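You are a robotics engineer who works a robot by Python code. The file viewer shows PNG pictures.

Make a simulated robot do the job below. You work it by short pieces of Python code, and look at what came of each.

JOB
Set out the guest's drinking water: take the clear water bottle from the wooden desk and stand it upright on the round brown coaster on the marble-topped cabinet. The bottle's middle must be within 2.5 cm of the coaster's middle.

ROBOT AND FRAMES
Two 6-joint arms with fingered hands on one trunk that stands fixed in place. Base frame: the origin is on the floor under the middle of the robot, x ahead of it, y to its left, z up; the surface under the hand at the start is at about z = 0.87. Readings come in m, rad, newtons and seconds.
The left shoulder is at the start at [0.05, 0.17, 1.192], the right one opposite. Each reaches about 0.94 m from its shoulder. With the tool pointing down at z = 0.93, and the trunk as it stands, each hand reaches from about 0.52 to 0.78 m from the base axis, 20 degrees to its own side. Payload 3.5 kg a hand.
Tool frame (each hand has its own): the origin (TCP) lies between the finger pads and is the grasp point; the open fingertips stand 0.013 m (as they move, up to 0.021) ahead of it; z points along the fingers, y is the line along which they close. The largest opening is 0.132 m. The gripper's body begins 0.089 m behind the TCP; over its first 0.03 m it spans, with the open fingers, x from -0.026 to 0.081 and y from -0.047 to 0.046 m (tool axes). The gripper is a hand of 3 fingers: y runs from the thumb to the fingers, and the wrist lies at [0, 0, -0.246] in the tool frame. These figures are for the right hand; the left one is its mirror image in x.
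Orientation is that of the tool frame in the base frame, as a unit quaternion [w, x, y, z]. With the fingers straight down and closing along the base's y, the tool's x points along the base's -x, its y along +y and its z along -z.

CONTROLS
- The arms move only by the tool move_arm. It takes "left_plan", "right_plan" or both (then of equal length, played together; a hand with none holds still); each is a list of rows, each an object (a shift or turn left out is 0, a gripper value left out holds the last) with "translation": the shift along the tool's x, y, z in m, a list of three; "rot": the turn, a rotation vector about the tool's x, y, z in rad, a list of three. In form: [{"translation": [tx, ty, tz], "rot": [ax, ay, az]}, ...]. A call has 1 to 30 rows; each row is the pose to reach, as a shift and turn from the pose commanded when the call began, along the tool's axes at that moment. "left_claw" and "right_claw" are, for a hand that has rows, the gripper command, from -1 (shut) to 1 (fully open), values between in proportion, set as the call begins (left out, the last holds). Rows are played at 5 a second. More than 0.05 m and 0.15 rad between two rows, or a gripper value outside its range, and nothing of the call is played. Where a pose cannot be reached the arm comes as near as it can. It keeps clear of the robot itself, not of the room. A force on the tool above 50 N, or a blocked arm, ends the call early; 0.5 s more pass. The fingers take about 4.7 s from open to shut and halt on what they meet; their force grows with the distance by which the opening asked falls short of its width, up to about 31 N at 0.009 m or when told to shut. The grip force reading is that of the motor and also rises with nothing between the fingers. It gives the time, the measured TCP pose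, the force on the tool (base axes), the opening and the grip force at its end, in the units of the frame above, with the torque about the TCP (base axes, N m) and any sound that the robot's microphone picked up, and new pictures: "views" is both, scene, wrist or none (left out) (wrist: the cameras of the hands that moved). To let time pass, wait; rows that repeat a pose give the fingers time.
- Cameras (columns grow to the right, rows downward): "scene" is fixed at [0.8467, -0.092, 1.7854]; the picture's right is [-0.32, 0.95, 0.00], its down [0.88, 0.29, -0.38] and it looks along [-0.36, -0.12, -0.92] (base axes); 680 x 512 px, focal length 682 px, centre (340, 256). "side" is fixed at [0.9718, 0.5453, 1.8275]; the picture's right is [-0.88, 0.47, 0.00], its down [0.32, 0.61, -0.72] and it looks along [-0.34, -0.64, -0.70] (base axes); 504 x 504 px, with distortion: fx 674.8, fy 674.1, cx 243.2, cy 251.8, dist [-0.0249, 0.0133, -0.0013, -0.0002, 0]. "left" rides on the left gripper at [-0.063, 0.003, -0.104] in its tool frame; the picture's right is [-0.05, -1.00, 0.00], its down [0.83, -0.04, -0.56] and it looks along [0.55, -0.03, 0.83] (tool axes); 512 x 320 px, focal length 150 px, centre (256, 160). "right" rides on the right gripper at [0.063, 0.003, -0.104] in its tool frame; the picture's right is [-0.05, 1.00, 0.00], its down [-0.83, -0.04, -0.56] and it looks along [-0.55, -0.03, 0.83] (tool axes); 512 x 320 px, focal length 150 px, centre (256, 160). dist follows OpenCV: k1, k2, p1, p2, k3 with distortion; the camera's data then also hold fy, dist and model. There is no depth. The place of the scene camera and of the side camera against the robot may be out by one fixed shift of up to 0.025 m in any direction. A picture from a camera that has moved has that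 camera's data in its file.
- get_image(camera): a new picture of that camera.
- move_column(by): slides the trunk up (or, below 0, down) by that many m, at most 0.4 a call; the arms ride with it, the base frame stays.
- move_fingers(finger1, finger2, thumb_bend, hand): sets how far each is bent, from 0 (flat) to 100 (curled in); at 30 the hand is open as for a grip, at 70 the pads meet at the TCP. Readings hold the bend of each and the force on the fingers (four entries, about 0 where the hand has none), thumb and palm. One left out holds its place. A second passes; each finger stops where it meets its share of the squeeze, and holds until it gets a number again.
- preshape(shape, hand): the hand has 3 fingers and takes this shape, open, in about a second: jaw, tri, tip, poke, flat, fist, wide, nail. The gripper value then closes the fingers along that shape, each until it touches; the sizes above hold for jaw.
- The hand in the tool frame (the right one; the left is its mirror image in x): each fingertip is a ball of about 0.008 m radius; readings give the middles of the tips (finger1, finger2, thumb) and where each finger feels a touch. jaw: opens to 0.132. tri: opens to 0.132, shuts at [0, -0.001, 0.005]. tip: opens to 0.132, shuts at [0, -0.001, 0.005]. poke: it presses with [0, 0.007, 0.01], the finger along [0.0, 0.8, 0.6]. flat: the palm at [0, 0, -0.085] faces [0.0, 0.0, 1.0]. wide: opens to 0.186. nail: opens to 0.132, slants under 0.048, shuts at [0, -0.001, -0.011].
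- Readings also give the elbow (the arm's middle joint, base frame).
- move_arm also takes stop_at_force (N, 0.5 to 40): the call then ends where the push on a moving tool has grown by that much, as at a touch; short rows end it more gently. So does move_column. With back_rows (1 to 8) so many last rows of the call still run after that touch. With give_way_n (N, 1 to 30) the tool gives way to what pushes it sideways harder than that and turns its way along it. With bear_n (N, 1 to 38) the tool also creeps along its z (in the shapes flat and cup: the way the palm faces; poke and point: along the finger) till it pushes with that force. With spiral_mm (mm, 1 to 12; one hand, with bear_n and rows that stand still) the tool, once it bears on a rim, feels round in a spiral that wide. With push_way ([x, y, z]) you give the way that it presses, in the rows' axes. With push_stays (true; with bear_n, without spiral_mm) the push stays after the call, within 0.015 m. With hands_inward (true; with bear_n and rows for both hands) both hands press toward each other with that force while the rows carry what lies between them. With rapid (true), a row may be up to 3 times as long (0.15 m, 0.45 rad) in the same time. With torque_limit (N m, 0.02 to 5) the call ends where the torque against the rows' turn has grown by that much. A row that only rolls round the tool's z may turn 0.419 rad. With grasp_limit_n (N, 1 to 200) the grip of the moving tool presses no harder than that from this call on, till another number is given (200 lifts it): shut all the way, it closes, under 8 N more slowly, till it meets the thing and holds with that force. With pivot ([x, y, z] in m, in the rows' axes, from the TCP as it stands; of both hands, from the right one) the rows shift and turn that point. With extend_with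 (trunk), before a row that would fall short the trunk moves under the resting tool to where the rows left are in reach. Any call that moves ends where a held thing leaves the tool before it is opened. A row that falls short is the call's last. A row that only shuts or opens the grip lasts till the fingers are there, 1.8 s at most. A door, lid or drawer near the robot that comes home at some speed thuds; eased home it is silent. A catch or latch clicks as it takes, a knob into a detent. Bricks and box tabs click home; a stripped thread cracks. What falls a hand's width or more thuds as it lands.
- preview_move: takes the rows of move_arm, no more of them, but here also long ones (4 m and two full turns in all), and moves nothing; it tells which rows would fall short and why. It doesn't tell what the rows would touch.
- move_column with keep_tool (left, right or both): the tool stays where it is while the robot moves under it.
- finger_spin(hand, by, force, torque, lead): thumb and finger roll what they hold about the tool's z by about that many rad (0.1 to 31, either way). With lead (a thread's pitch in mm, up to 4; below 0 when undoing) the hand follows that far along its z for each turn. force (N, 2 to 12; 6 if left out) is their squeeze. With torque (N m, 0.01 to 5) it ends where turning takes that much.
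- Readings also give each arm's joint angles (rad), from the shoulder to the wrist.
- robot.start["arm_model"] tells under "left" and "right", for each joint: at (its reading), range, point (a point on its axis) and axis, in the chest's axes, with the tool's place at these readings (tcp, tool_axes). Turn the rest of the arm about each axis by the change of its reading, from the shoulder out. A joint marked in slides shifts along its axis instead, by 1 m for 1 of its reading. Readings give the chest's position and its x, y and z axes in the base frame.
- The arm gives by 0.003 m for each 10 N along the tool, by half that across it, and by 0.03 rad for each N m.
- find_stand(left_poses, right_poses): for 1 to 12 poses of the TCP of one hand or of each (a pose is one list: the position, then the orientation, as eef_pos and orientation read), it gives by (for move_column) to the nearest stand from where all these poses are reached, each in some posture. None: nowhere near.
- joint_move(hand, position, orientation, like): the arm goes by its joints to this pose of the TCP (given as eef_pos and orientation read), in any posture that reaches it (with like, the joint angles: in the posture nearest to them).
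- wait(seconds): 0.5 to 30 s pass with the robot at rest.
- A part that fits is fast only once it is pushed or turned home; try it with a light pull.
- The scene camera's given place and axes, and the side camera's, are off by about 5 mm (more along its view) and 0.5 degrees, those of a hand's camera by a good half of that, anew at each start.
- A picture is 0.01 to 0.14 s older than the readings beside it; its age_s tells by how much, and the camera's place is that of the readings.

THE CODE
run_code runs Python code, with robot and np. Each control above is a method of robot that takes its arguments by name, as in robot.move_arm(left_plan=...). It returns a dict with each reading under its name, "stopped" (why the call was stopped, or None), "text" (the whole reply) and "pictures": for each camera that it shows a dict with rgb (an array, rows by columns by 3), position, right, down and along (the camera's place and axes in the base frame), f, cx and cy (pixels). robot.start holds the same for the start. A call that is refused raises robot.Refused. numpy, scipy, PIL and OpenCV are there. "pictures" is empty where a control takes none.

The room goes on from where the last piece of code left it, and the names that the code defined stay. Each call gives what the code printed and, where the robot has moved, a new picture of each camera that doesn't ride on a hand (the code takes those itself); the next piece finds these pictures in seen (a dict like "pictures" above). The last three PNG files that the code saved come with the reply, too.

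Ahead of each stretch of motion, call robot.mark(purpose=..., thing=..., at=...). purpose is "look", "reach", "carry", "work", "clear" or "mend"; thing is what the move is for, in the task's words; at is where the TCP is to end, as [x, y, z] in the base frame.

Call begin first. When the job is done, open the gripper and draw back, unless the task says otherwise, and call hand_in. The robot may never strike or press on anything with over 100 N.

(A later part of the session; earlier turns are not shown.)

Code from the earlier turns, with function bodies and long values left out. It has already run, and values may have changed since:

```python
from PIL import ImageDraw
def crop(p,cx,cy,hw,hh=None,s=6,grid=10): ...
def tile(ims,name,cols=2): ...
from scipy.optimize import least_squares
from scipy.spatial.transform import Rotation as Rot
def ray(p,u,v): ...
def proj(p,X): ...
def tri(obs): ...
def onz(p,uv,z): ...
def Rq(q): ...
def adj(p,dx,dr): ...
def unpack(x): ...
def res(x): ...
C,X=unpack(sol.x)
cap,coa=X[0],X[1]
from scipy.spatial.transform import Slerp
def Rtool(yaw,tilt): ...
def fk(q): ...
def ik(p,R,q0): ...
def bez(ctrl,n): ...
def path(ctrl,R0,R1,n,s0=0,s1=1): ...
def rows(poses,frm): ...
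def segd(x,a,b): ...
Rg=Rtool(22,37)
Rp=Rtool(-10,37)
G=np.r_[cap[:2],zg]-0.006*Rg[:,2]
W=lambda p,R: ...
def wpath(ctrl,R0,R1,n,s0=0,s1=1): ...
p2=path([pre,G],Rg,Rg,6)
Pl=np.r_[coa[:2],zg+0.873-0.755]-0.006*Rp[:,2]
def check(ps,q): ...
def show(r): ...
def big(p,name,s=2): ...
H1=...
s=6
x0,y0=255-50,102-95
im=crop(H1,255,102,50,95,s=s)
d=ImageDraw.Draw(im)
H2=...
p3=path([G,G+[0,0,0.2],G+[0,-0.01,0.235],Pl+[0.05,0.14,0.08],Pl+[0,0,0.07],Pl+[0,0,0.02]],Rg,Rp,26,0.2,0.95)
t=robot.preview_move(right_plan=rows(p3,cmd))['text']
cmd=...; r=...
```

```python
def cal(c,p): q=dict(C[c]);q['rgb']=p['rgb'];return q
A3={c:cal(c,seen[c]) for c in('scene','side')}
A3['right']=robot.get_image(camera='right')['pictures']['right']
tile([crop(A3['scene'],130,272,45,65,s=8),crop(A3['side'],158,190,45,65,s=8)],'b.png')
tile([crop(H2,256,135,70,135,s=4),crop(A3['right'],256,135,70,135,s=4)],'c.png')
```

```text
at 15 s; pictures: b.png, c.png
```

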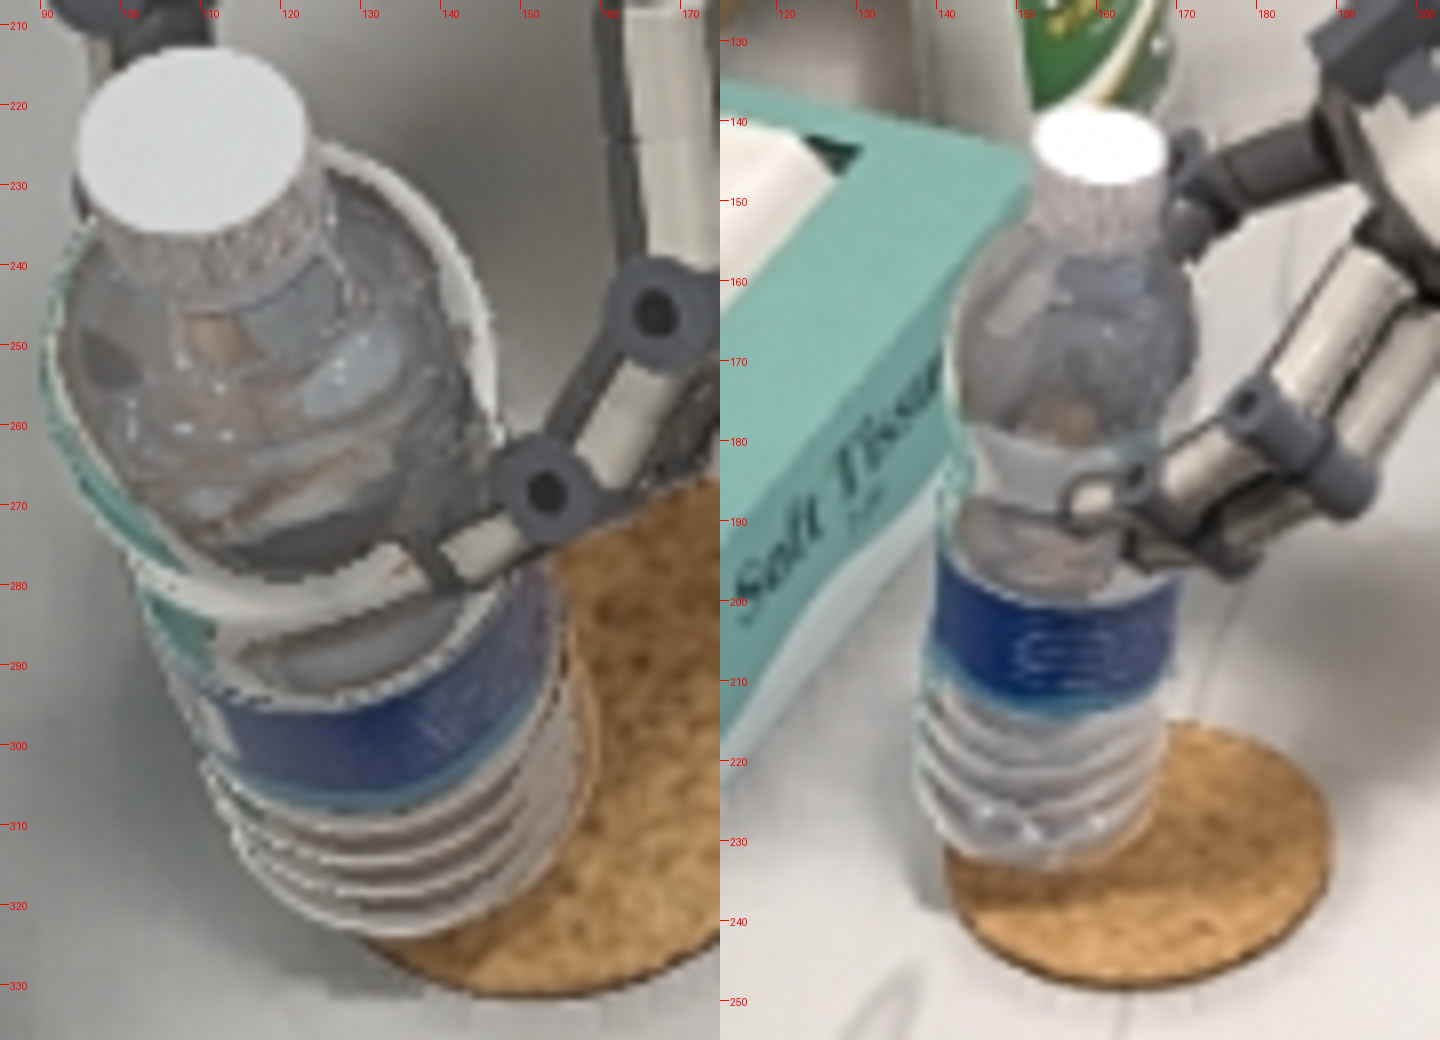

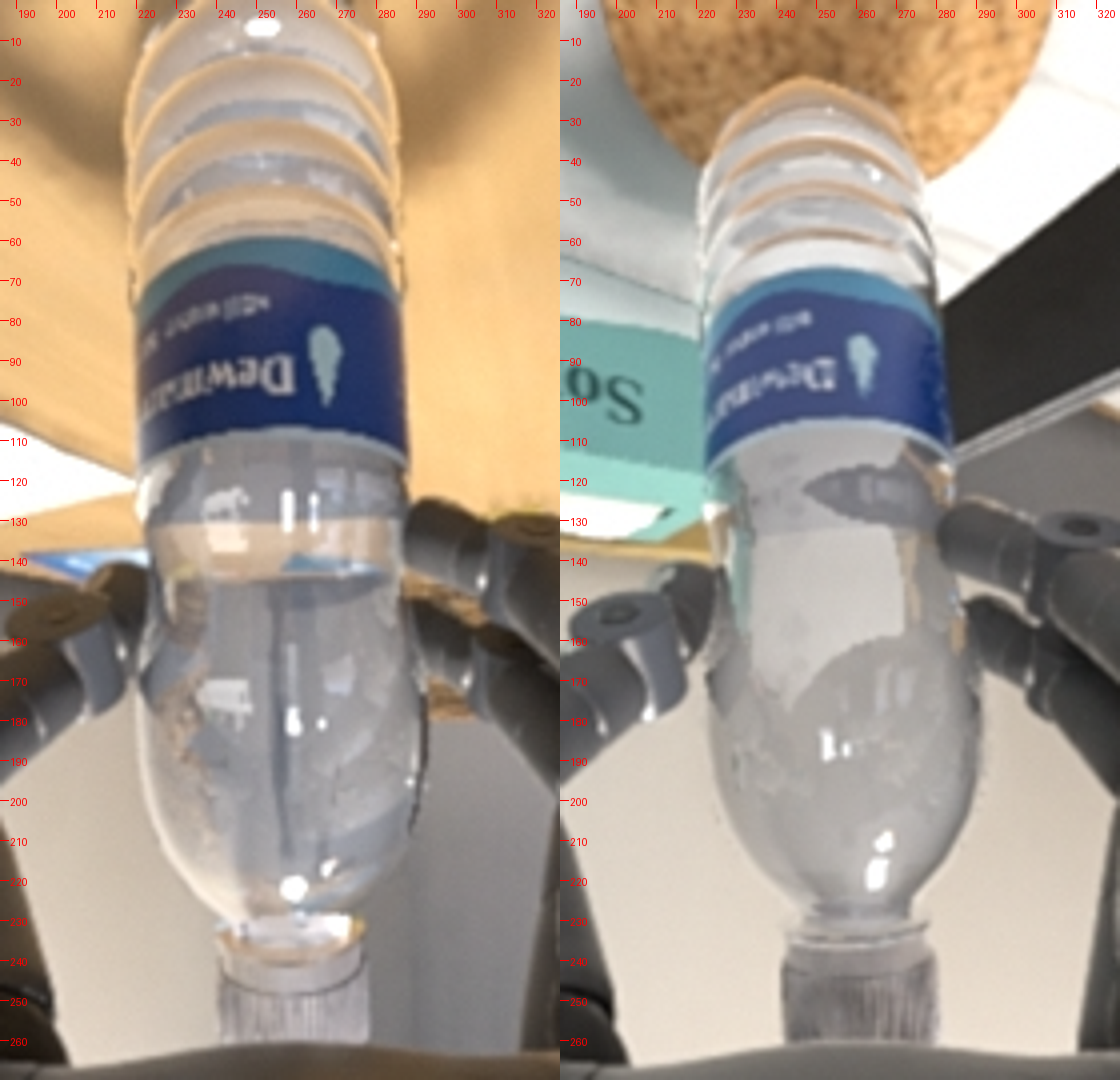

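```python
ang=np.linspace(0,2*np.pi,721)
def circ(c,a,r):
    e1=np.cross(a,[0,1,0]);e1/=np.linalg.norm(e1);e2=np.cross(a,e1)
    return c+r*(np.cos(ang)[:,None]*e1+np.sin(ang)[:,None]*e2)
def cd(p,c,a,r,uv):
    Q=proj(p,circ(c,a,r));i=np.argmin(np.linalg.norm(Q[:-1]-uv,axis=1));t=Q[i+1]-Q[i];t/=np.linalg.norm(t)
    e=np.array(uv)-Q[i];return t[0]*e[1]-t[1]*e[0]
sc=lambda x,y:(85+x/8,207+y/8); sd=lambda x,y:(113+(x-720)/8,125+y/8); hd=lambda x,y:(186+(x-560)/4,y/4); h1=lambda x,y:(205+x/6,7+y/6)
top=[('scene',sc(250,706)),('scene',sc(330,708)),('scene',sc(420,683)),('scene',sc(490,630)),('side',sd(960,565)),('side',sd(1060,604)),('side',sd(1140,595)),('right',hd(730,442)),('right',hd(830,417)),('right',hd(920,432))]
bot=[('scene',sc(270,800)),('scene',sc(350,811)),('scene',sc(450,785)),('scene',sc(520,730)),('side',sd(960,690)),('side',sd(1050,716)),('side',sd(1130,705)),('right',hd(730,300)),('right',hd(820,268)),('right',hd(900,285))]
up=np.array([0,0,1.])
def res2(x):
    c=x[:3];a=np.r_[x[3:5],1];a/=np.linalg.norm(a);ha,hb,rr=x[5:]
    r=list(proj(A3['scene'],c)-sc(193,140))+list(proj(A3['side'],c)-sd(1099,145))
    r+=[cd(A3[k],c-ha*a,a,rr,uv) for k,uv in top]+[cd(A3[k],c-hb*a,a,rr,uv) for k,uv in bot]
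    r+=[cd(H1,cap-ha*up,up,rr,h1(305,479)),cd(H1,cap-hb*up,up,rr,h1(300,311)),(rr-0.0295)/0.0007]
    return np.array(r)
s2=least_squares(res2,[0.63,-0.44,1.09,0,0,0.118,0.154,0.0295],x_scale=0.01,diff_step=None)
print(s2.x.round(4),s2.fun.round(1))
cb=s2.x[:3];ab=np.r_[s2.x[3:5],1];ab/=np.linalg.norm(ab)
print('tilt',np.degrees(np.arccos(ab[2])),'foot',cb-0.2*ab, 'at grip',cb-0.093*ab)
print('coaster resid',[round(cd(A3['right'],coa,up,0.05,uv),1) for uv in[hd(607,5),hd(640,115),hd(690,170),hd(940,177),hd(1010,110),hd(1050,10)]])
```

```text
[ 0.6376 -0.4421  1.0826 -0.1024  0.0572  0.1141  0.1661  0.0241] [ -0.7   6.4  -1.9   3.7   4.5   2.8   2.4   2.8   1.5  -1.4  -0.4  -3.7
  -3.6   2.    3.7   0.1  -2.3  -1.9   1.2  -7.1  -3.2  -2.3 -14.4   3.2
   4.3 -10.1  -7.6]
tilt 6.687274003140249 foot [ 0.65789978 -0.45341467  0.88395115] at grip [ 0.64702215 -0.44733744  0.99022318]
coaster resid [np.float64(-4.6), np.float64(0.3), np.float64(1.7), np.float64(2.6), np.float64(2.8), np.float64(1.5)]
at 15 s; pictures: none, as the robot has not moved
```

```python
def hcyl(p,c,a,r,uv):
    o,d=ray(p,*uv);m=o-c;dp=d-(d@a)*a;mp=m-(m@a)*a
    A=dp@dp;B=mp@dp;D=B*B-A*(mp@mp-r*r)
    t=(-B-np.sqrt(max(D,0)))/A
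    return -((m+t*d)@a),t/p['f']/np.sqrt(A)
def e(p,c,a,r,uv,h):
    hh,s=hcyl(p,c,a,r,uv);return (hh-h)/s
def res2(x):
    c=x[:3];a=np.r_[x[3:5],1];a/=np.linalg.norm(a);ha,hb,rr=x[5:]
    r=list(proj(A3['scene'],c)-sc(193,140))+list(proj(A3['side'],c)-sd(1099,145))
    w=lambda k:0.5 if k=='right' else 1
    r+=[w(k)*e(A3[k],c,a,rr,uv,ha) for k,uv in top]+[w(k)*e(A3[k],c,a,rr,uv,hb) for k,uv in bot]
    r+=[e(H1,cap,up,rr,h1(305,479),ha),e(H1,cap,up,rr,h1(300,311),hb),(rr-0.0295)/0.0007]
    return np.array(r)
c0=tri([(A3['scene'],sc(193,140)),(A3['side'],sd(1099,145))]);print(c0)
s2=least_squares(res2,np.r_[c0[0],-0.15,0.03,0.118,0.154,0.0295],x_scale=0.01)
print(s2.x.round(4),s2.fun.round(1))
cb=s2.x[:3];ab=np.r_[s2.x[3:5],1];ab/=np.linalg.norm(ab)
print('tilt',np.degrees(np.arccos(ab[2])),'foot',cb-0.2*ab, 'at grip',cb-0.093*ab)
def over(p,cx,cy,hw,hh,s,c,a):
    im=crop(p,cx,cy,hw,hh,s=s);d=ImageDraw.Draw(im)
    for cc,aa,rr in[(c,a,0.0155),(c-s2.x[5]*a,a,0.0295),(c-s2.x[6]*a,a,0.0295),(c-0.2*a,a,0.027),(coa,up,0.05)]:
        for u,v in (proj(p,circ(cc,aa,rr)[::15])-[cx-hw,cy-hh])*s: d.ellipse([u-2,v-2,u+2,v+2],fill='red')
    return im
tile([over(A3['scene'],140,272,55,65,6,cb,ab),over(A3['side'],158,190,45,65,6,cb,ab),over(A3['right'],256,135,70,135,3,cb,ab)],'b.png',3)
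```

```text
(array([ 0.6331, -0.4409,  1.0904]), [0.0004, 0.0004])
[ 0.6325 -0.441   1.0904 -0.1662  0.0546  0.1156  0.1497  0.0295] [-0.1 -0.2  0.5 -0.2  0.3 -0.5 -0.4  0.  -0.7 -0.9 -0.4 -0.1  0.4  0.9
  0.6 -0.  -0.2 -0.   0.2 -0.3  0.2 -0.8  0.   0.7  0.5 -0.2  0. ]
tilt 9.92440358914856 foot [ 0.66527535 -0.45176007  0.89339988] at grip [ 0.64775392 -0.44600842  0.99879873]
at 15 s; pictures: b.png
```

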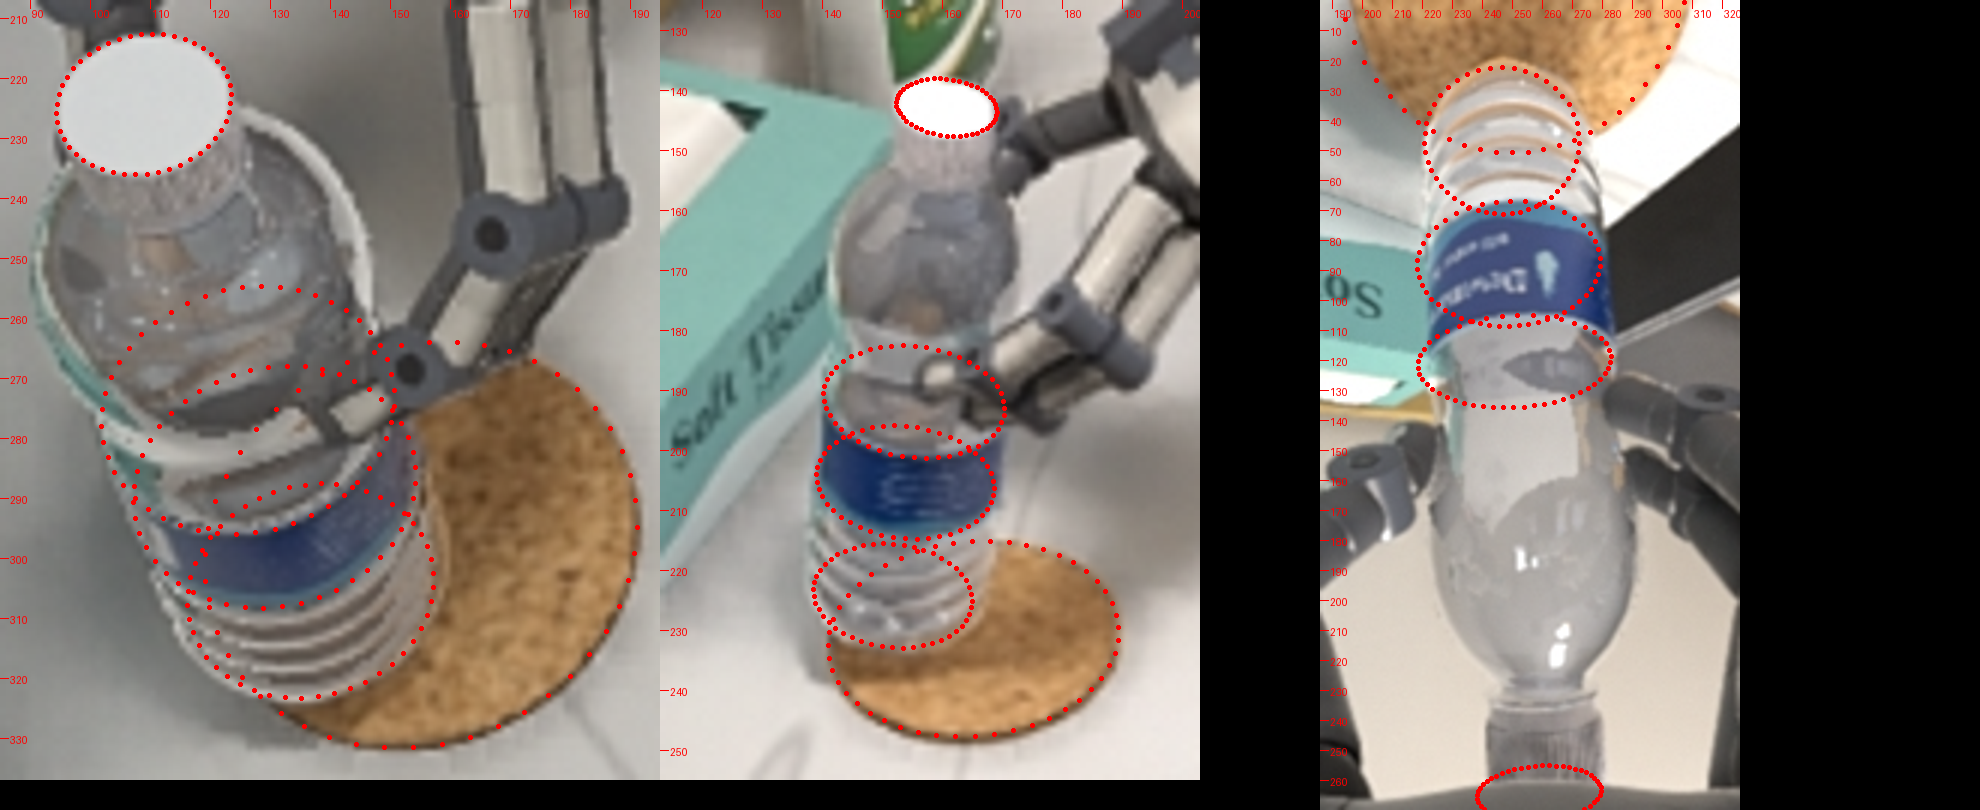

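```python
ax=np.cross(ab,up);Rc=Rot.from_rotvec(ax/np.linalg.norm(ax)*np.arccos(ab[2])).as_matrix()
foot=cb-0.2*ab
Rn=Rc@cmd[1];Pn=coa+Rc@(cmd[0]-foot)
print(Pn,Rn[:,2])
p4=path([cmd[0],Pn+[0,0,0.006]],cmd[1],Rn,5)
t=robot.preview_move(right_plan=rows(p4,cmd))['text'];print(t)
if 'would fall short' not in t:
    robot.mark(purpose='carry',thing='clear water bottle',at=Pn.tolist())
    r=robot.move_arm(right_plan=rows(p4,cmd),views='wrist');cmd=p4[-1];show(r)
    A4={c:cal(c,robot.get_image(camera=c)['pictures'][c]) for c in('scene','side')};A4['right']=r['pictures']['right']
    ce=coa+[0,0,0.206]
    tile([over(A4['scene'],140,272,55,65,6,ce,up),over(A4['side'],158,190,45,65,6,ce,up),over(A4['right'],256,135,70,135,3,ce,up)],'b.png',3)
```

```text
[ 0.63220707 -0.43517586  0.98703963] [ 0.67671493 -0.10264232 -0.72905518]
every row is in reach
right fingertips at the last pose, as now bent (base frame): [[0.63, -0.407, 0.985], [0.649, -0.407, 1.0], [0.628, -0.468, 0.992]]
{'stopped': None, 'clock': 16.1, 'right_eef_pos': [0.6312, -0.4346, 0.9967], 'right_orientation': [0.367, 0.086, 0.926, -0.022], 'right_contact_force': [0.1, -0.6, -2.6], 'right_wrist_torque': [-0.01, -0.02, 0.0], 'right_finger_gap': 0.0457, 'right_finger_force': 22.1, 'right_shape': 'jaw', 'right_bend': [59.0, 56.0, 55.0], 'right_finger forces': [6.9, 12.4, 0.0, 0.0, 19.6, 0.1], 'right_fingertips': [[0.012, 0.027, 0.0034], [-0.0126, 0.0311, 0.0044], [-0.0001, -0.0325, 0.0043]], 'right_touch': [[0.01, 0.0207, 0.0066], [-0.011, 0.0258, 0.004], [-0.0004, -0.0276, 0.0037]], 'right_joint angles': [0.525, 1.539, 0.0, 0.058, 0.34, -0.848, -2.044], 'right_elbow': [0.3757, -0.3596, 1.1816], 'chest position': [0.0004, -0.0013, 1.1915]}
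right joints allow a turn about the tool's z of: [5.061, -0.873]
at 16 s; pictures: scene, side, b.png
```

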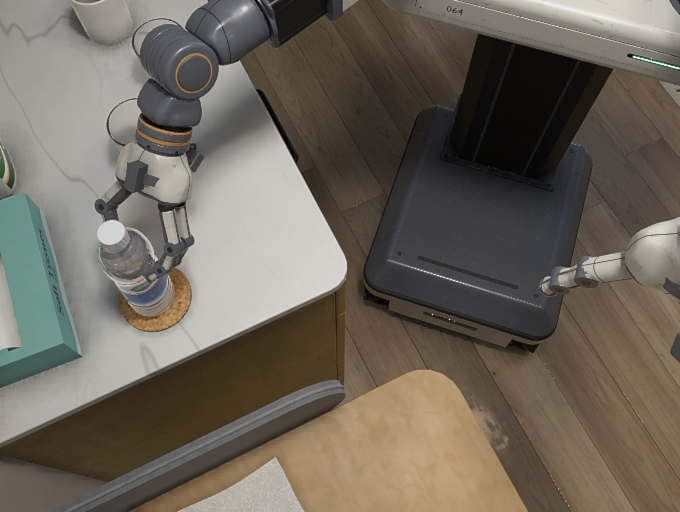

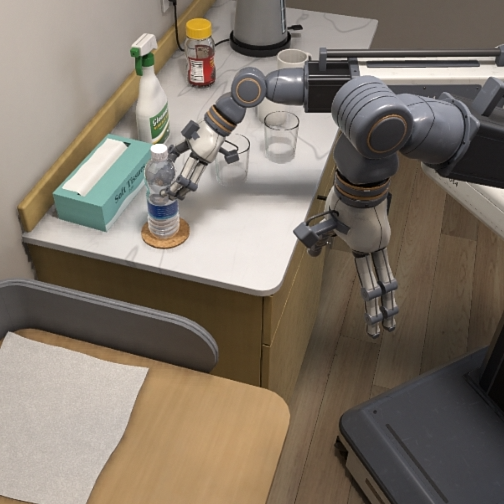

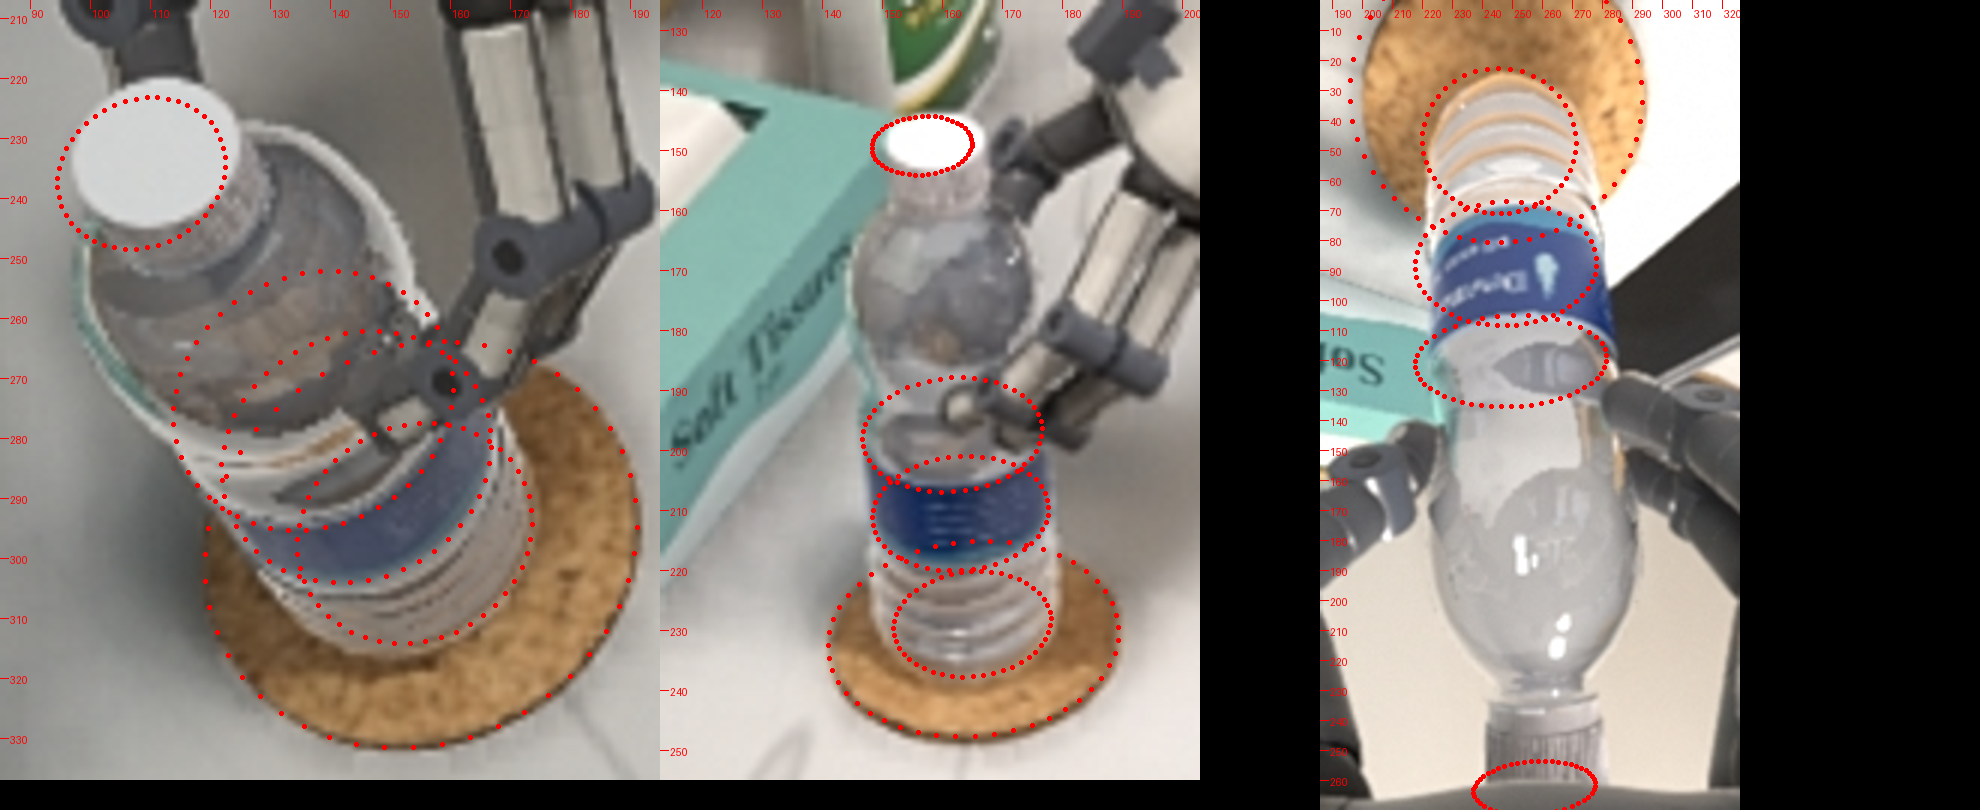

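```python
Rn2=Rot.from_rotvec(np.radians(1.5)*Rp[:,1]).as_matrix()@cmd[1]
sl=Slerp([0,1],Rot.from_matrix([cmd[1],Rn2]))
p5=[(cmd[0]+[0,0,-0.0014*k],sl(min(1,k/3)).as_matrix()) for k in range(1,11)]
r=robot.move_arm(right_plan=rows(p5,cmd),stop_at_force=4,views='wrist');show(r)
A5={c:cal(c,robot.get_image(camera=c)['pictures'][c]) for c in('scene','side')};A5['right']=r['pictures']['right']
ce=coa+[0,0,0.2]
tile([over(A5['scene'],140,272,55,65,6,ce,up),over(A5['side'],158,190,45,65,6,ce,up),over(A5['right'],256,135,70,135,3,ce,up)],'b.png',3)
```

```text
{'stopped': "stopped in row 3 (right hand): the force on the tool changed by as much as was asked; the commanded pose now lies on the row's line, as far along as the tool got", 'clock': 17.2, 'right_eef_pos': [0.6315, -0.4342, 0.9966], 'right_orientation': [0.364, 0.085, 0.927, -0.023], 'right_contact_force': [0.3, -0.3, -3.1], 'right_wrist_torque': [0.01, 0.05, 0.01], 'right_finger_gap': 0.0458, 'right_finger_force': 22.1, 'right_shape': 'jaw', 'right_bend': [59.0, 56.0, 55.0], 'right_finger forces': [7.0, 12.8, 0.0, 0.1, 20.0, 0.0], 'right_fingertips': [[0.012, 0.027, 0.0034], [-0.0126, 0.0311, 0.0044], [-0.0001, -0.0325, 0.0043]], 'right_touch': [[0.0103, 0.0212, 0.0052], [-0.0108, 0.0257, 0.0043], [-0.0016, -0.0271, 0.0049]], 'right_joint angles': [0.522, 1.543, 0.0, 0.058, 0.328, -0.857, -2.035], 'right_elbow': [0.3802, -0.3564, 1.1808], 'chest position': [0.0004, -0.0013, 1.1914]}
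right joints allow a turn about the tool's z of: [5.061, -0.873]
stopped in row 3 (right hand): the force on the tool changed by as much as was asked; the commanded pose now lies on the row's line, as far along as the tool got
at 17 s; pictures: scene, side, b.png
```

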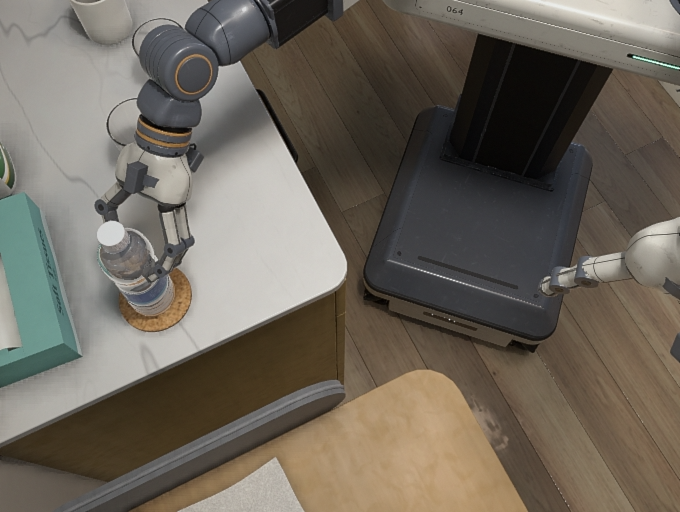

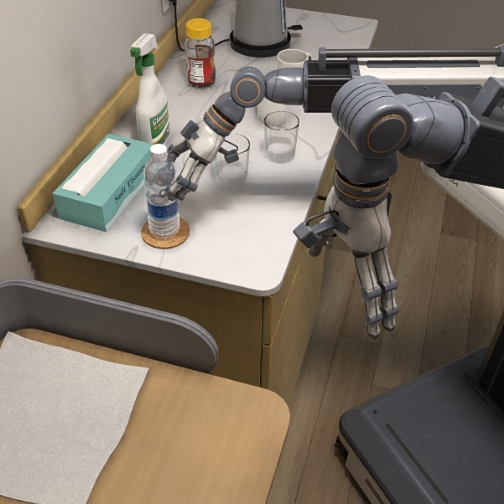

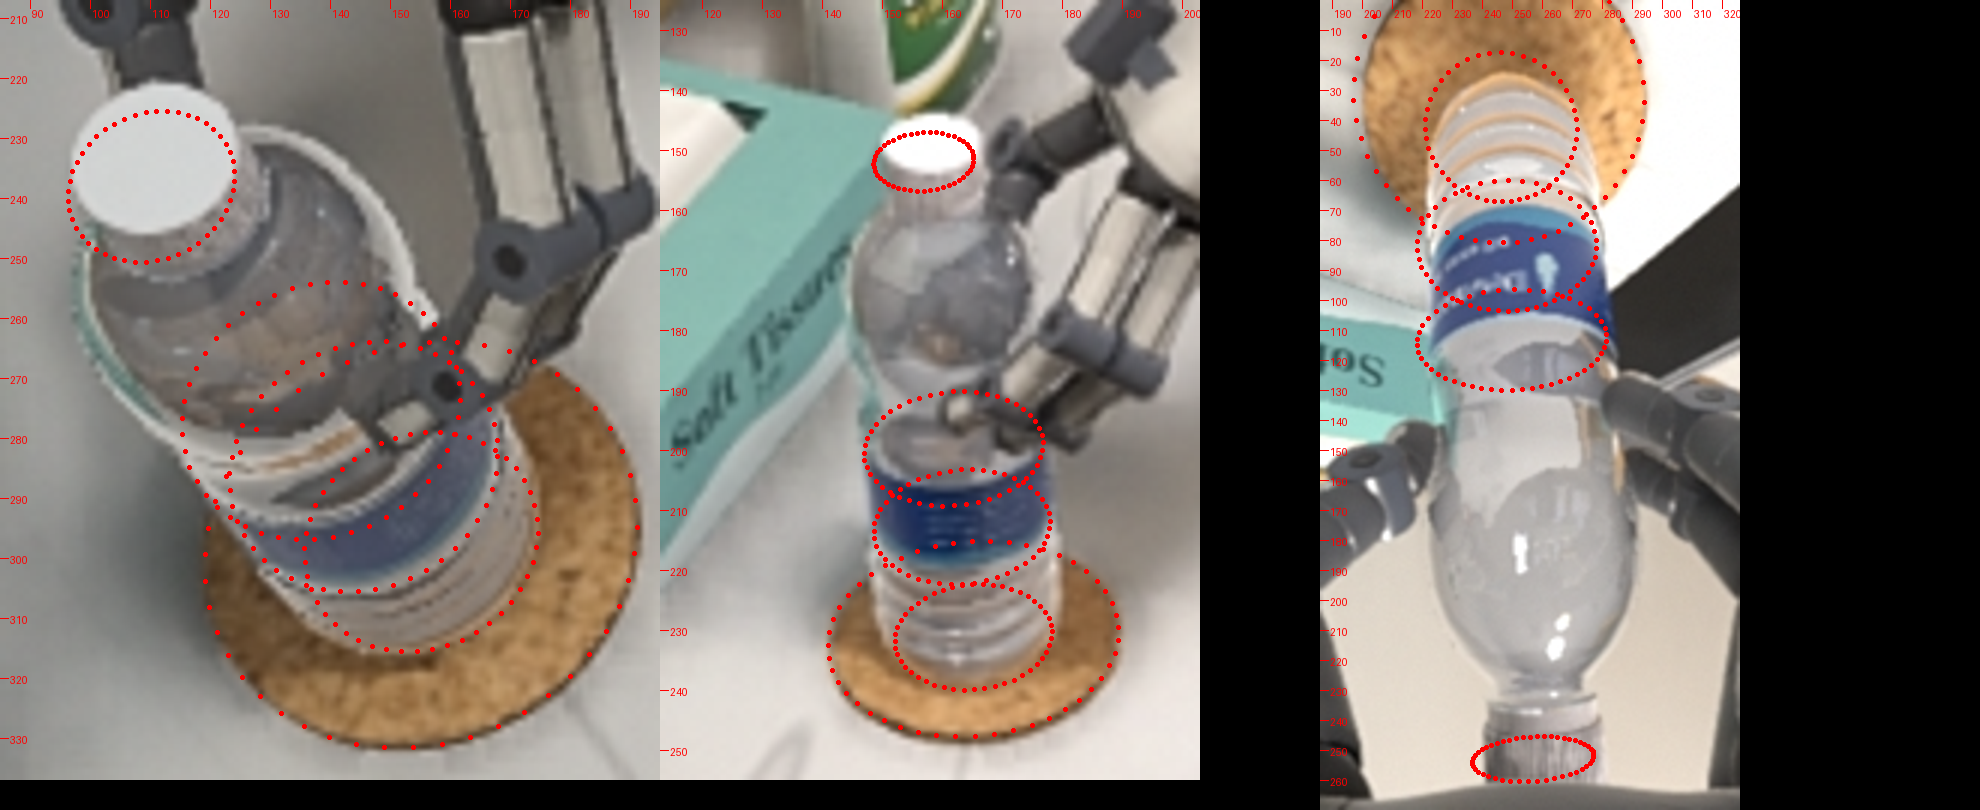

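```python
cmd=(np.array(r['right_eef_pos']),Rq(r['right_orientation']))
End=np.array([0.545,-0.405,1.11]);Re=Rtool(-10,58)
robot.mark(purpose='clear',thing='clear water bottle',at=End.tolist())
r=robot.move_arm(right_plan=[dict(translation=[0,0,0])],right_claw=1,views='wrist');show(r)
big(r['pictures']['right'],'h6.png')
cmd=(np.array(r['right_eef_pos']),Rq(r['right_orientation']))
p6=path([cmd[0],cmd[0]+[-0.04,0.007,0.05],End],cmd[1],Re,9)
q=np.array(r['right_joint angles'])
for p,R in p6:
    q=ik(p,R,q);tips=p+np.array(r['right_fingertips'])@R.T
    print(p.round(3),q.round(2),np.linalg.norm(tips[:,:2]-coa[:2],axis=1).round(3))
print(robot.preview_move(right_plan=rows(p6,cmd))['text'])
```

```text
{'stopped': None, 'clock': 19.2, 'right_eef_pos': [0.6313, -0.4345, 0.9964], 'right_orientation': [0.359, 0.087, 0.929, -0.022], 'right_contact_force': [-0.3, 0.2, -0.1], 'right_mean force': [0.28, 0.05, -0.17], 'right_wrist_torque': [0.03, -0.02, 0.01], 'right_finger_gap': 0.1316, 'right_finger_force': 0.0, 'right_shape': 'jaw', 'right_bend': [30.0, 30.0, 30.0], 'right_finger forces': [0.0, 0.0, 0.0, 0.1, 0.0, 0.0], 'right_fingertips': [[0.0122, 0.0742, 0.0053], [-0.0117, 0.0739, 0.0052], [0.0002, -0.075, 0.0034]], 'right_joint angles': [0.522, 1.545, 0.0, 0.059, 0.325, -0.867, -2.032], 'right_elbow': [0.3795, -0.3568, 1.1813], 'chest position': [0.0002, -0.0011, 1.1915]}
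right joints allow a turn about the tool's z of: [5.061, -0.873]
[ 0.629 -0.434  1.   ] [ 0.52  1.55 -0.    0.06  0.31 -0.88 -2.02] [0.081 0.078 0.072]
[ 0.621 -0.432  1.01 ] [ 0.52  1.58 -0.    0.06  0.3  -0.92 -2.01] [0.084 0.079 0.073]
[ 0.609 -0.43   1.025] [ 0.53  1.62 -0.    0.05  0.28 -0.98 -1.99] [0.089 0.082 0.077]
[ 0.595 -0.425  1.043] [ 0.53  1.67 -0.    0.04  0.26 -1.06 -1.98] [0.099 0.089 0.083]
[ 0.58  -0.42   1.063] [ 0.53  1.72 -0.    0.03  0.24 -1.14 -1.96] [0.11  0.099 0.091]
[ 0.566 -0.414  1.082] [ 0.53  1.78 -0.    0.03  0.22 -1.21 -1.94] [0.123 0.109 0.1  ]
[ 0.555 -0.41   1.097] [ 0.53  1.82 -0.    0.02  0.2  -1.28 -1.93] [0.133 0.119 0.107]
[ 0.547 -0.406  1.107] [ 0.53  1.85 -0.    0.02  0.19 -1.32 -1.92] [0.141 0.126 0.113]
[ 0.545 -0.405  1.11 ] [ 0.53  1.86 -0.    0.02  0.19 -1.34 -1.92] [0.143 0.128 0.115]
every row is in reach
right fingertips at the last pose, as now bent (base frame): [[0.55, -0.332, 1.098], [0.57, -0.335, 1.111], [0.534, -0.48, 1.105]]
at 19 s; pictures: scene, side, h6.png
```

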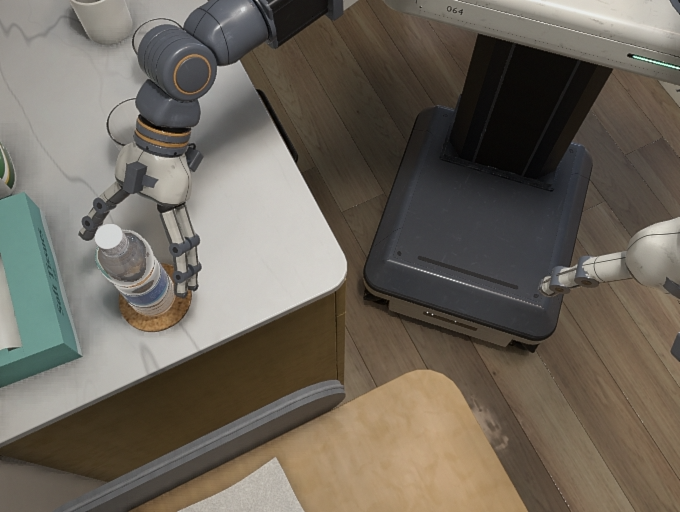

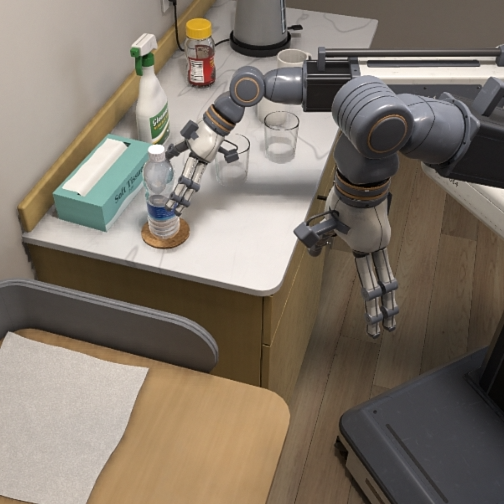

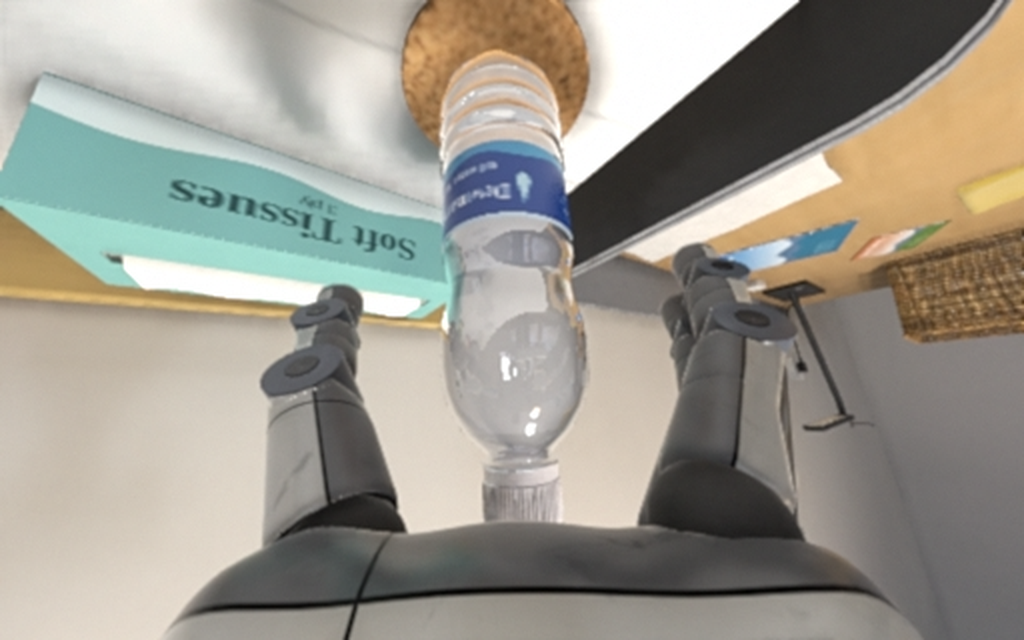

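```python
End=np.array([0.535,-0.40,1.135]);Re=Rtool(-10,60)
p6=path([cmd[0],cmd[0]+[-0.04,0.007,0.05],End],cmd[1],Re,9)
t=robot.preview_move(right_plan=rows(p6,cmd))['text'];print(t)
if 'would fall short' not in t:
    robot.mark(purpose='clear',thing='clear water bottle',at=End.tolist())
    r=robot.move_arm(right_plan=rows(p6,cmd),views='wrist');cmd=p6[-1];show(r)
    A7={c:cal(c,robot.get_image(camera=c)['pictures'][c]) for c in('scene','side')};A7['right']=r['pictures']['right']
    ce=coa+[0,0,0.205]
    tile([over(A7['scene'],140,272,55,65,6,ce,up),over(A7['side'],158,190,45,65,6,ce,up)],'b.png',2)
    big(A7['right'],'h7.png')
```

```text
every row is in reach
right fingertips at the last pose, as now bent (base frame): [[0.54, -0.327, 1.123], [0.56, -0.33, 1.135], [0.524, -0.475, 1.13]]
{'stopped': None, 'clock': 21.7, 'right_eef_pos': [0.5352, -0.4013, 1.133], 'right_orientation': [0.26, 0.083, 0.962, -0.023], 'right_contact_force': [0.6, 0.1, 0.3], 'right_wrist_torque': [0.06, 0.0, 0.0], 'right_finger_gap': 0.1316, 'right_finger_force': 0.2, 'right_shape': 'jaw', 'right_bend': [30.0, 30.0, 29.0], 'right_finger forces': [0.0, 0.1, 0.0, 0.0, 0.0, 0.0], 'right_fingertips': [[0.0122, 0.0742, 0.0053], [-0.0117, 0.0739, 0.0052], [0.0002, -0.075, 0.0034]], 'right_joint angles': [0.524, 1.929, 0.0, 0.026, 0.175, -1.428, -1.902], 'right_elbow': [0.3303, -0.3345, 1.3114], 'chest position': [0.0001, -0.001, 1.1915]}
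right joints allow a turn about the tool's z of: [4.887, -1.047]
at 22 s; pictures: scene, side, b.png, h7.png
```

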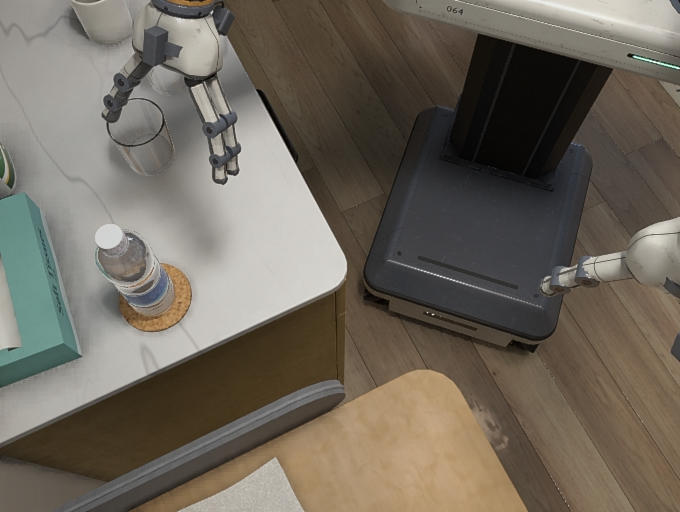

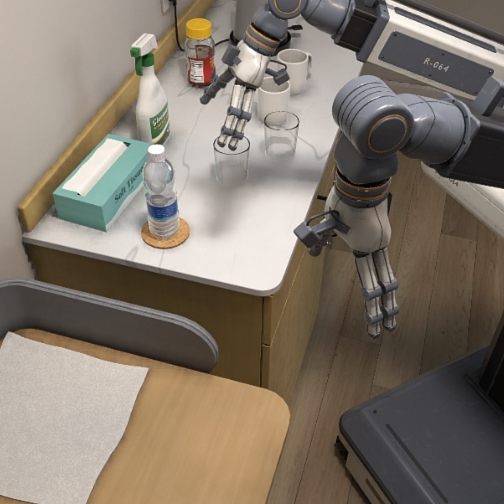

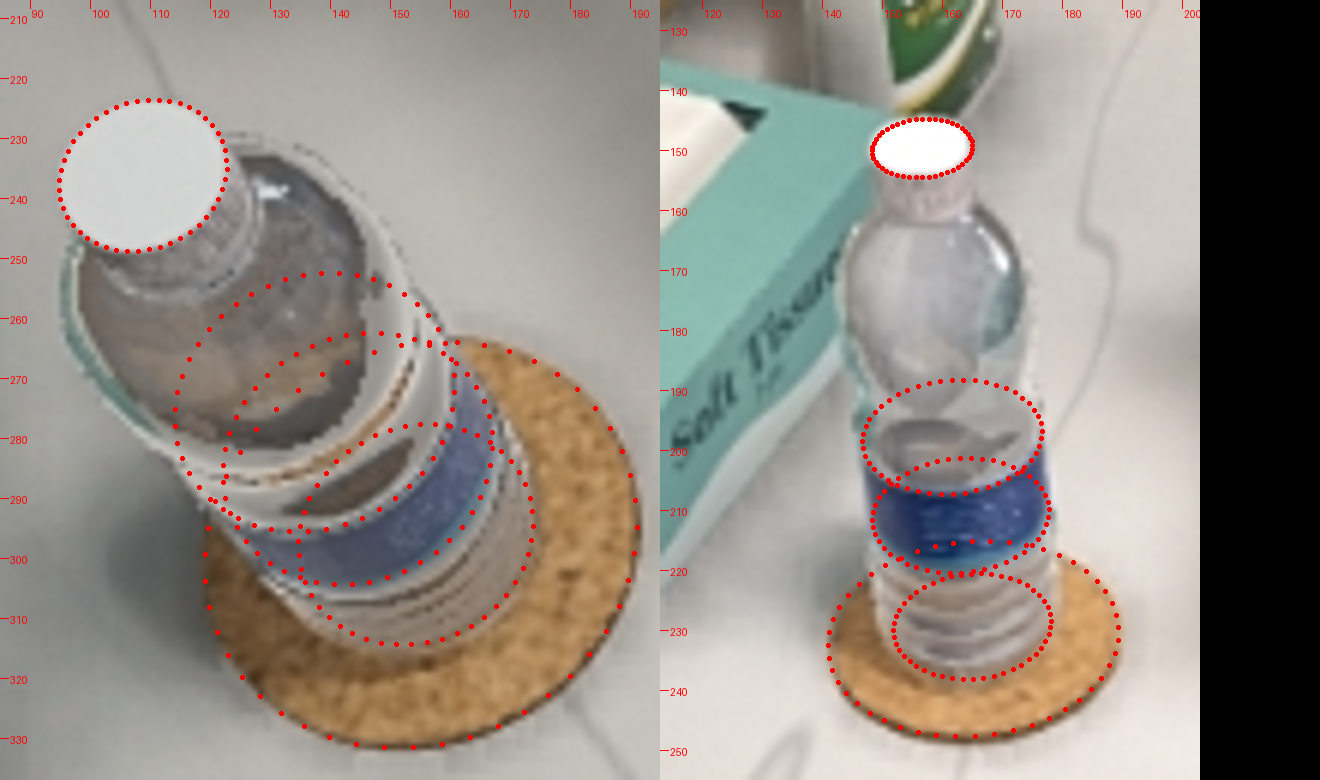

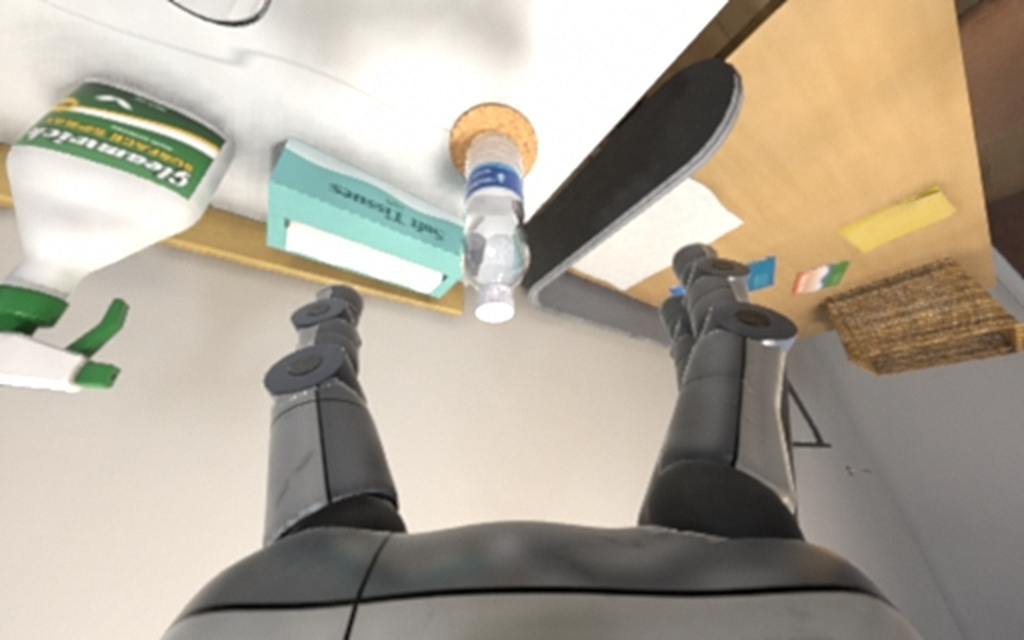

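Request:
hand_in()

```text
Handed in.
```

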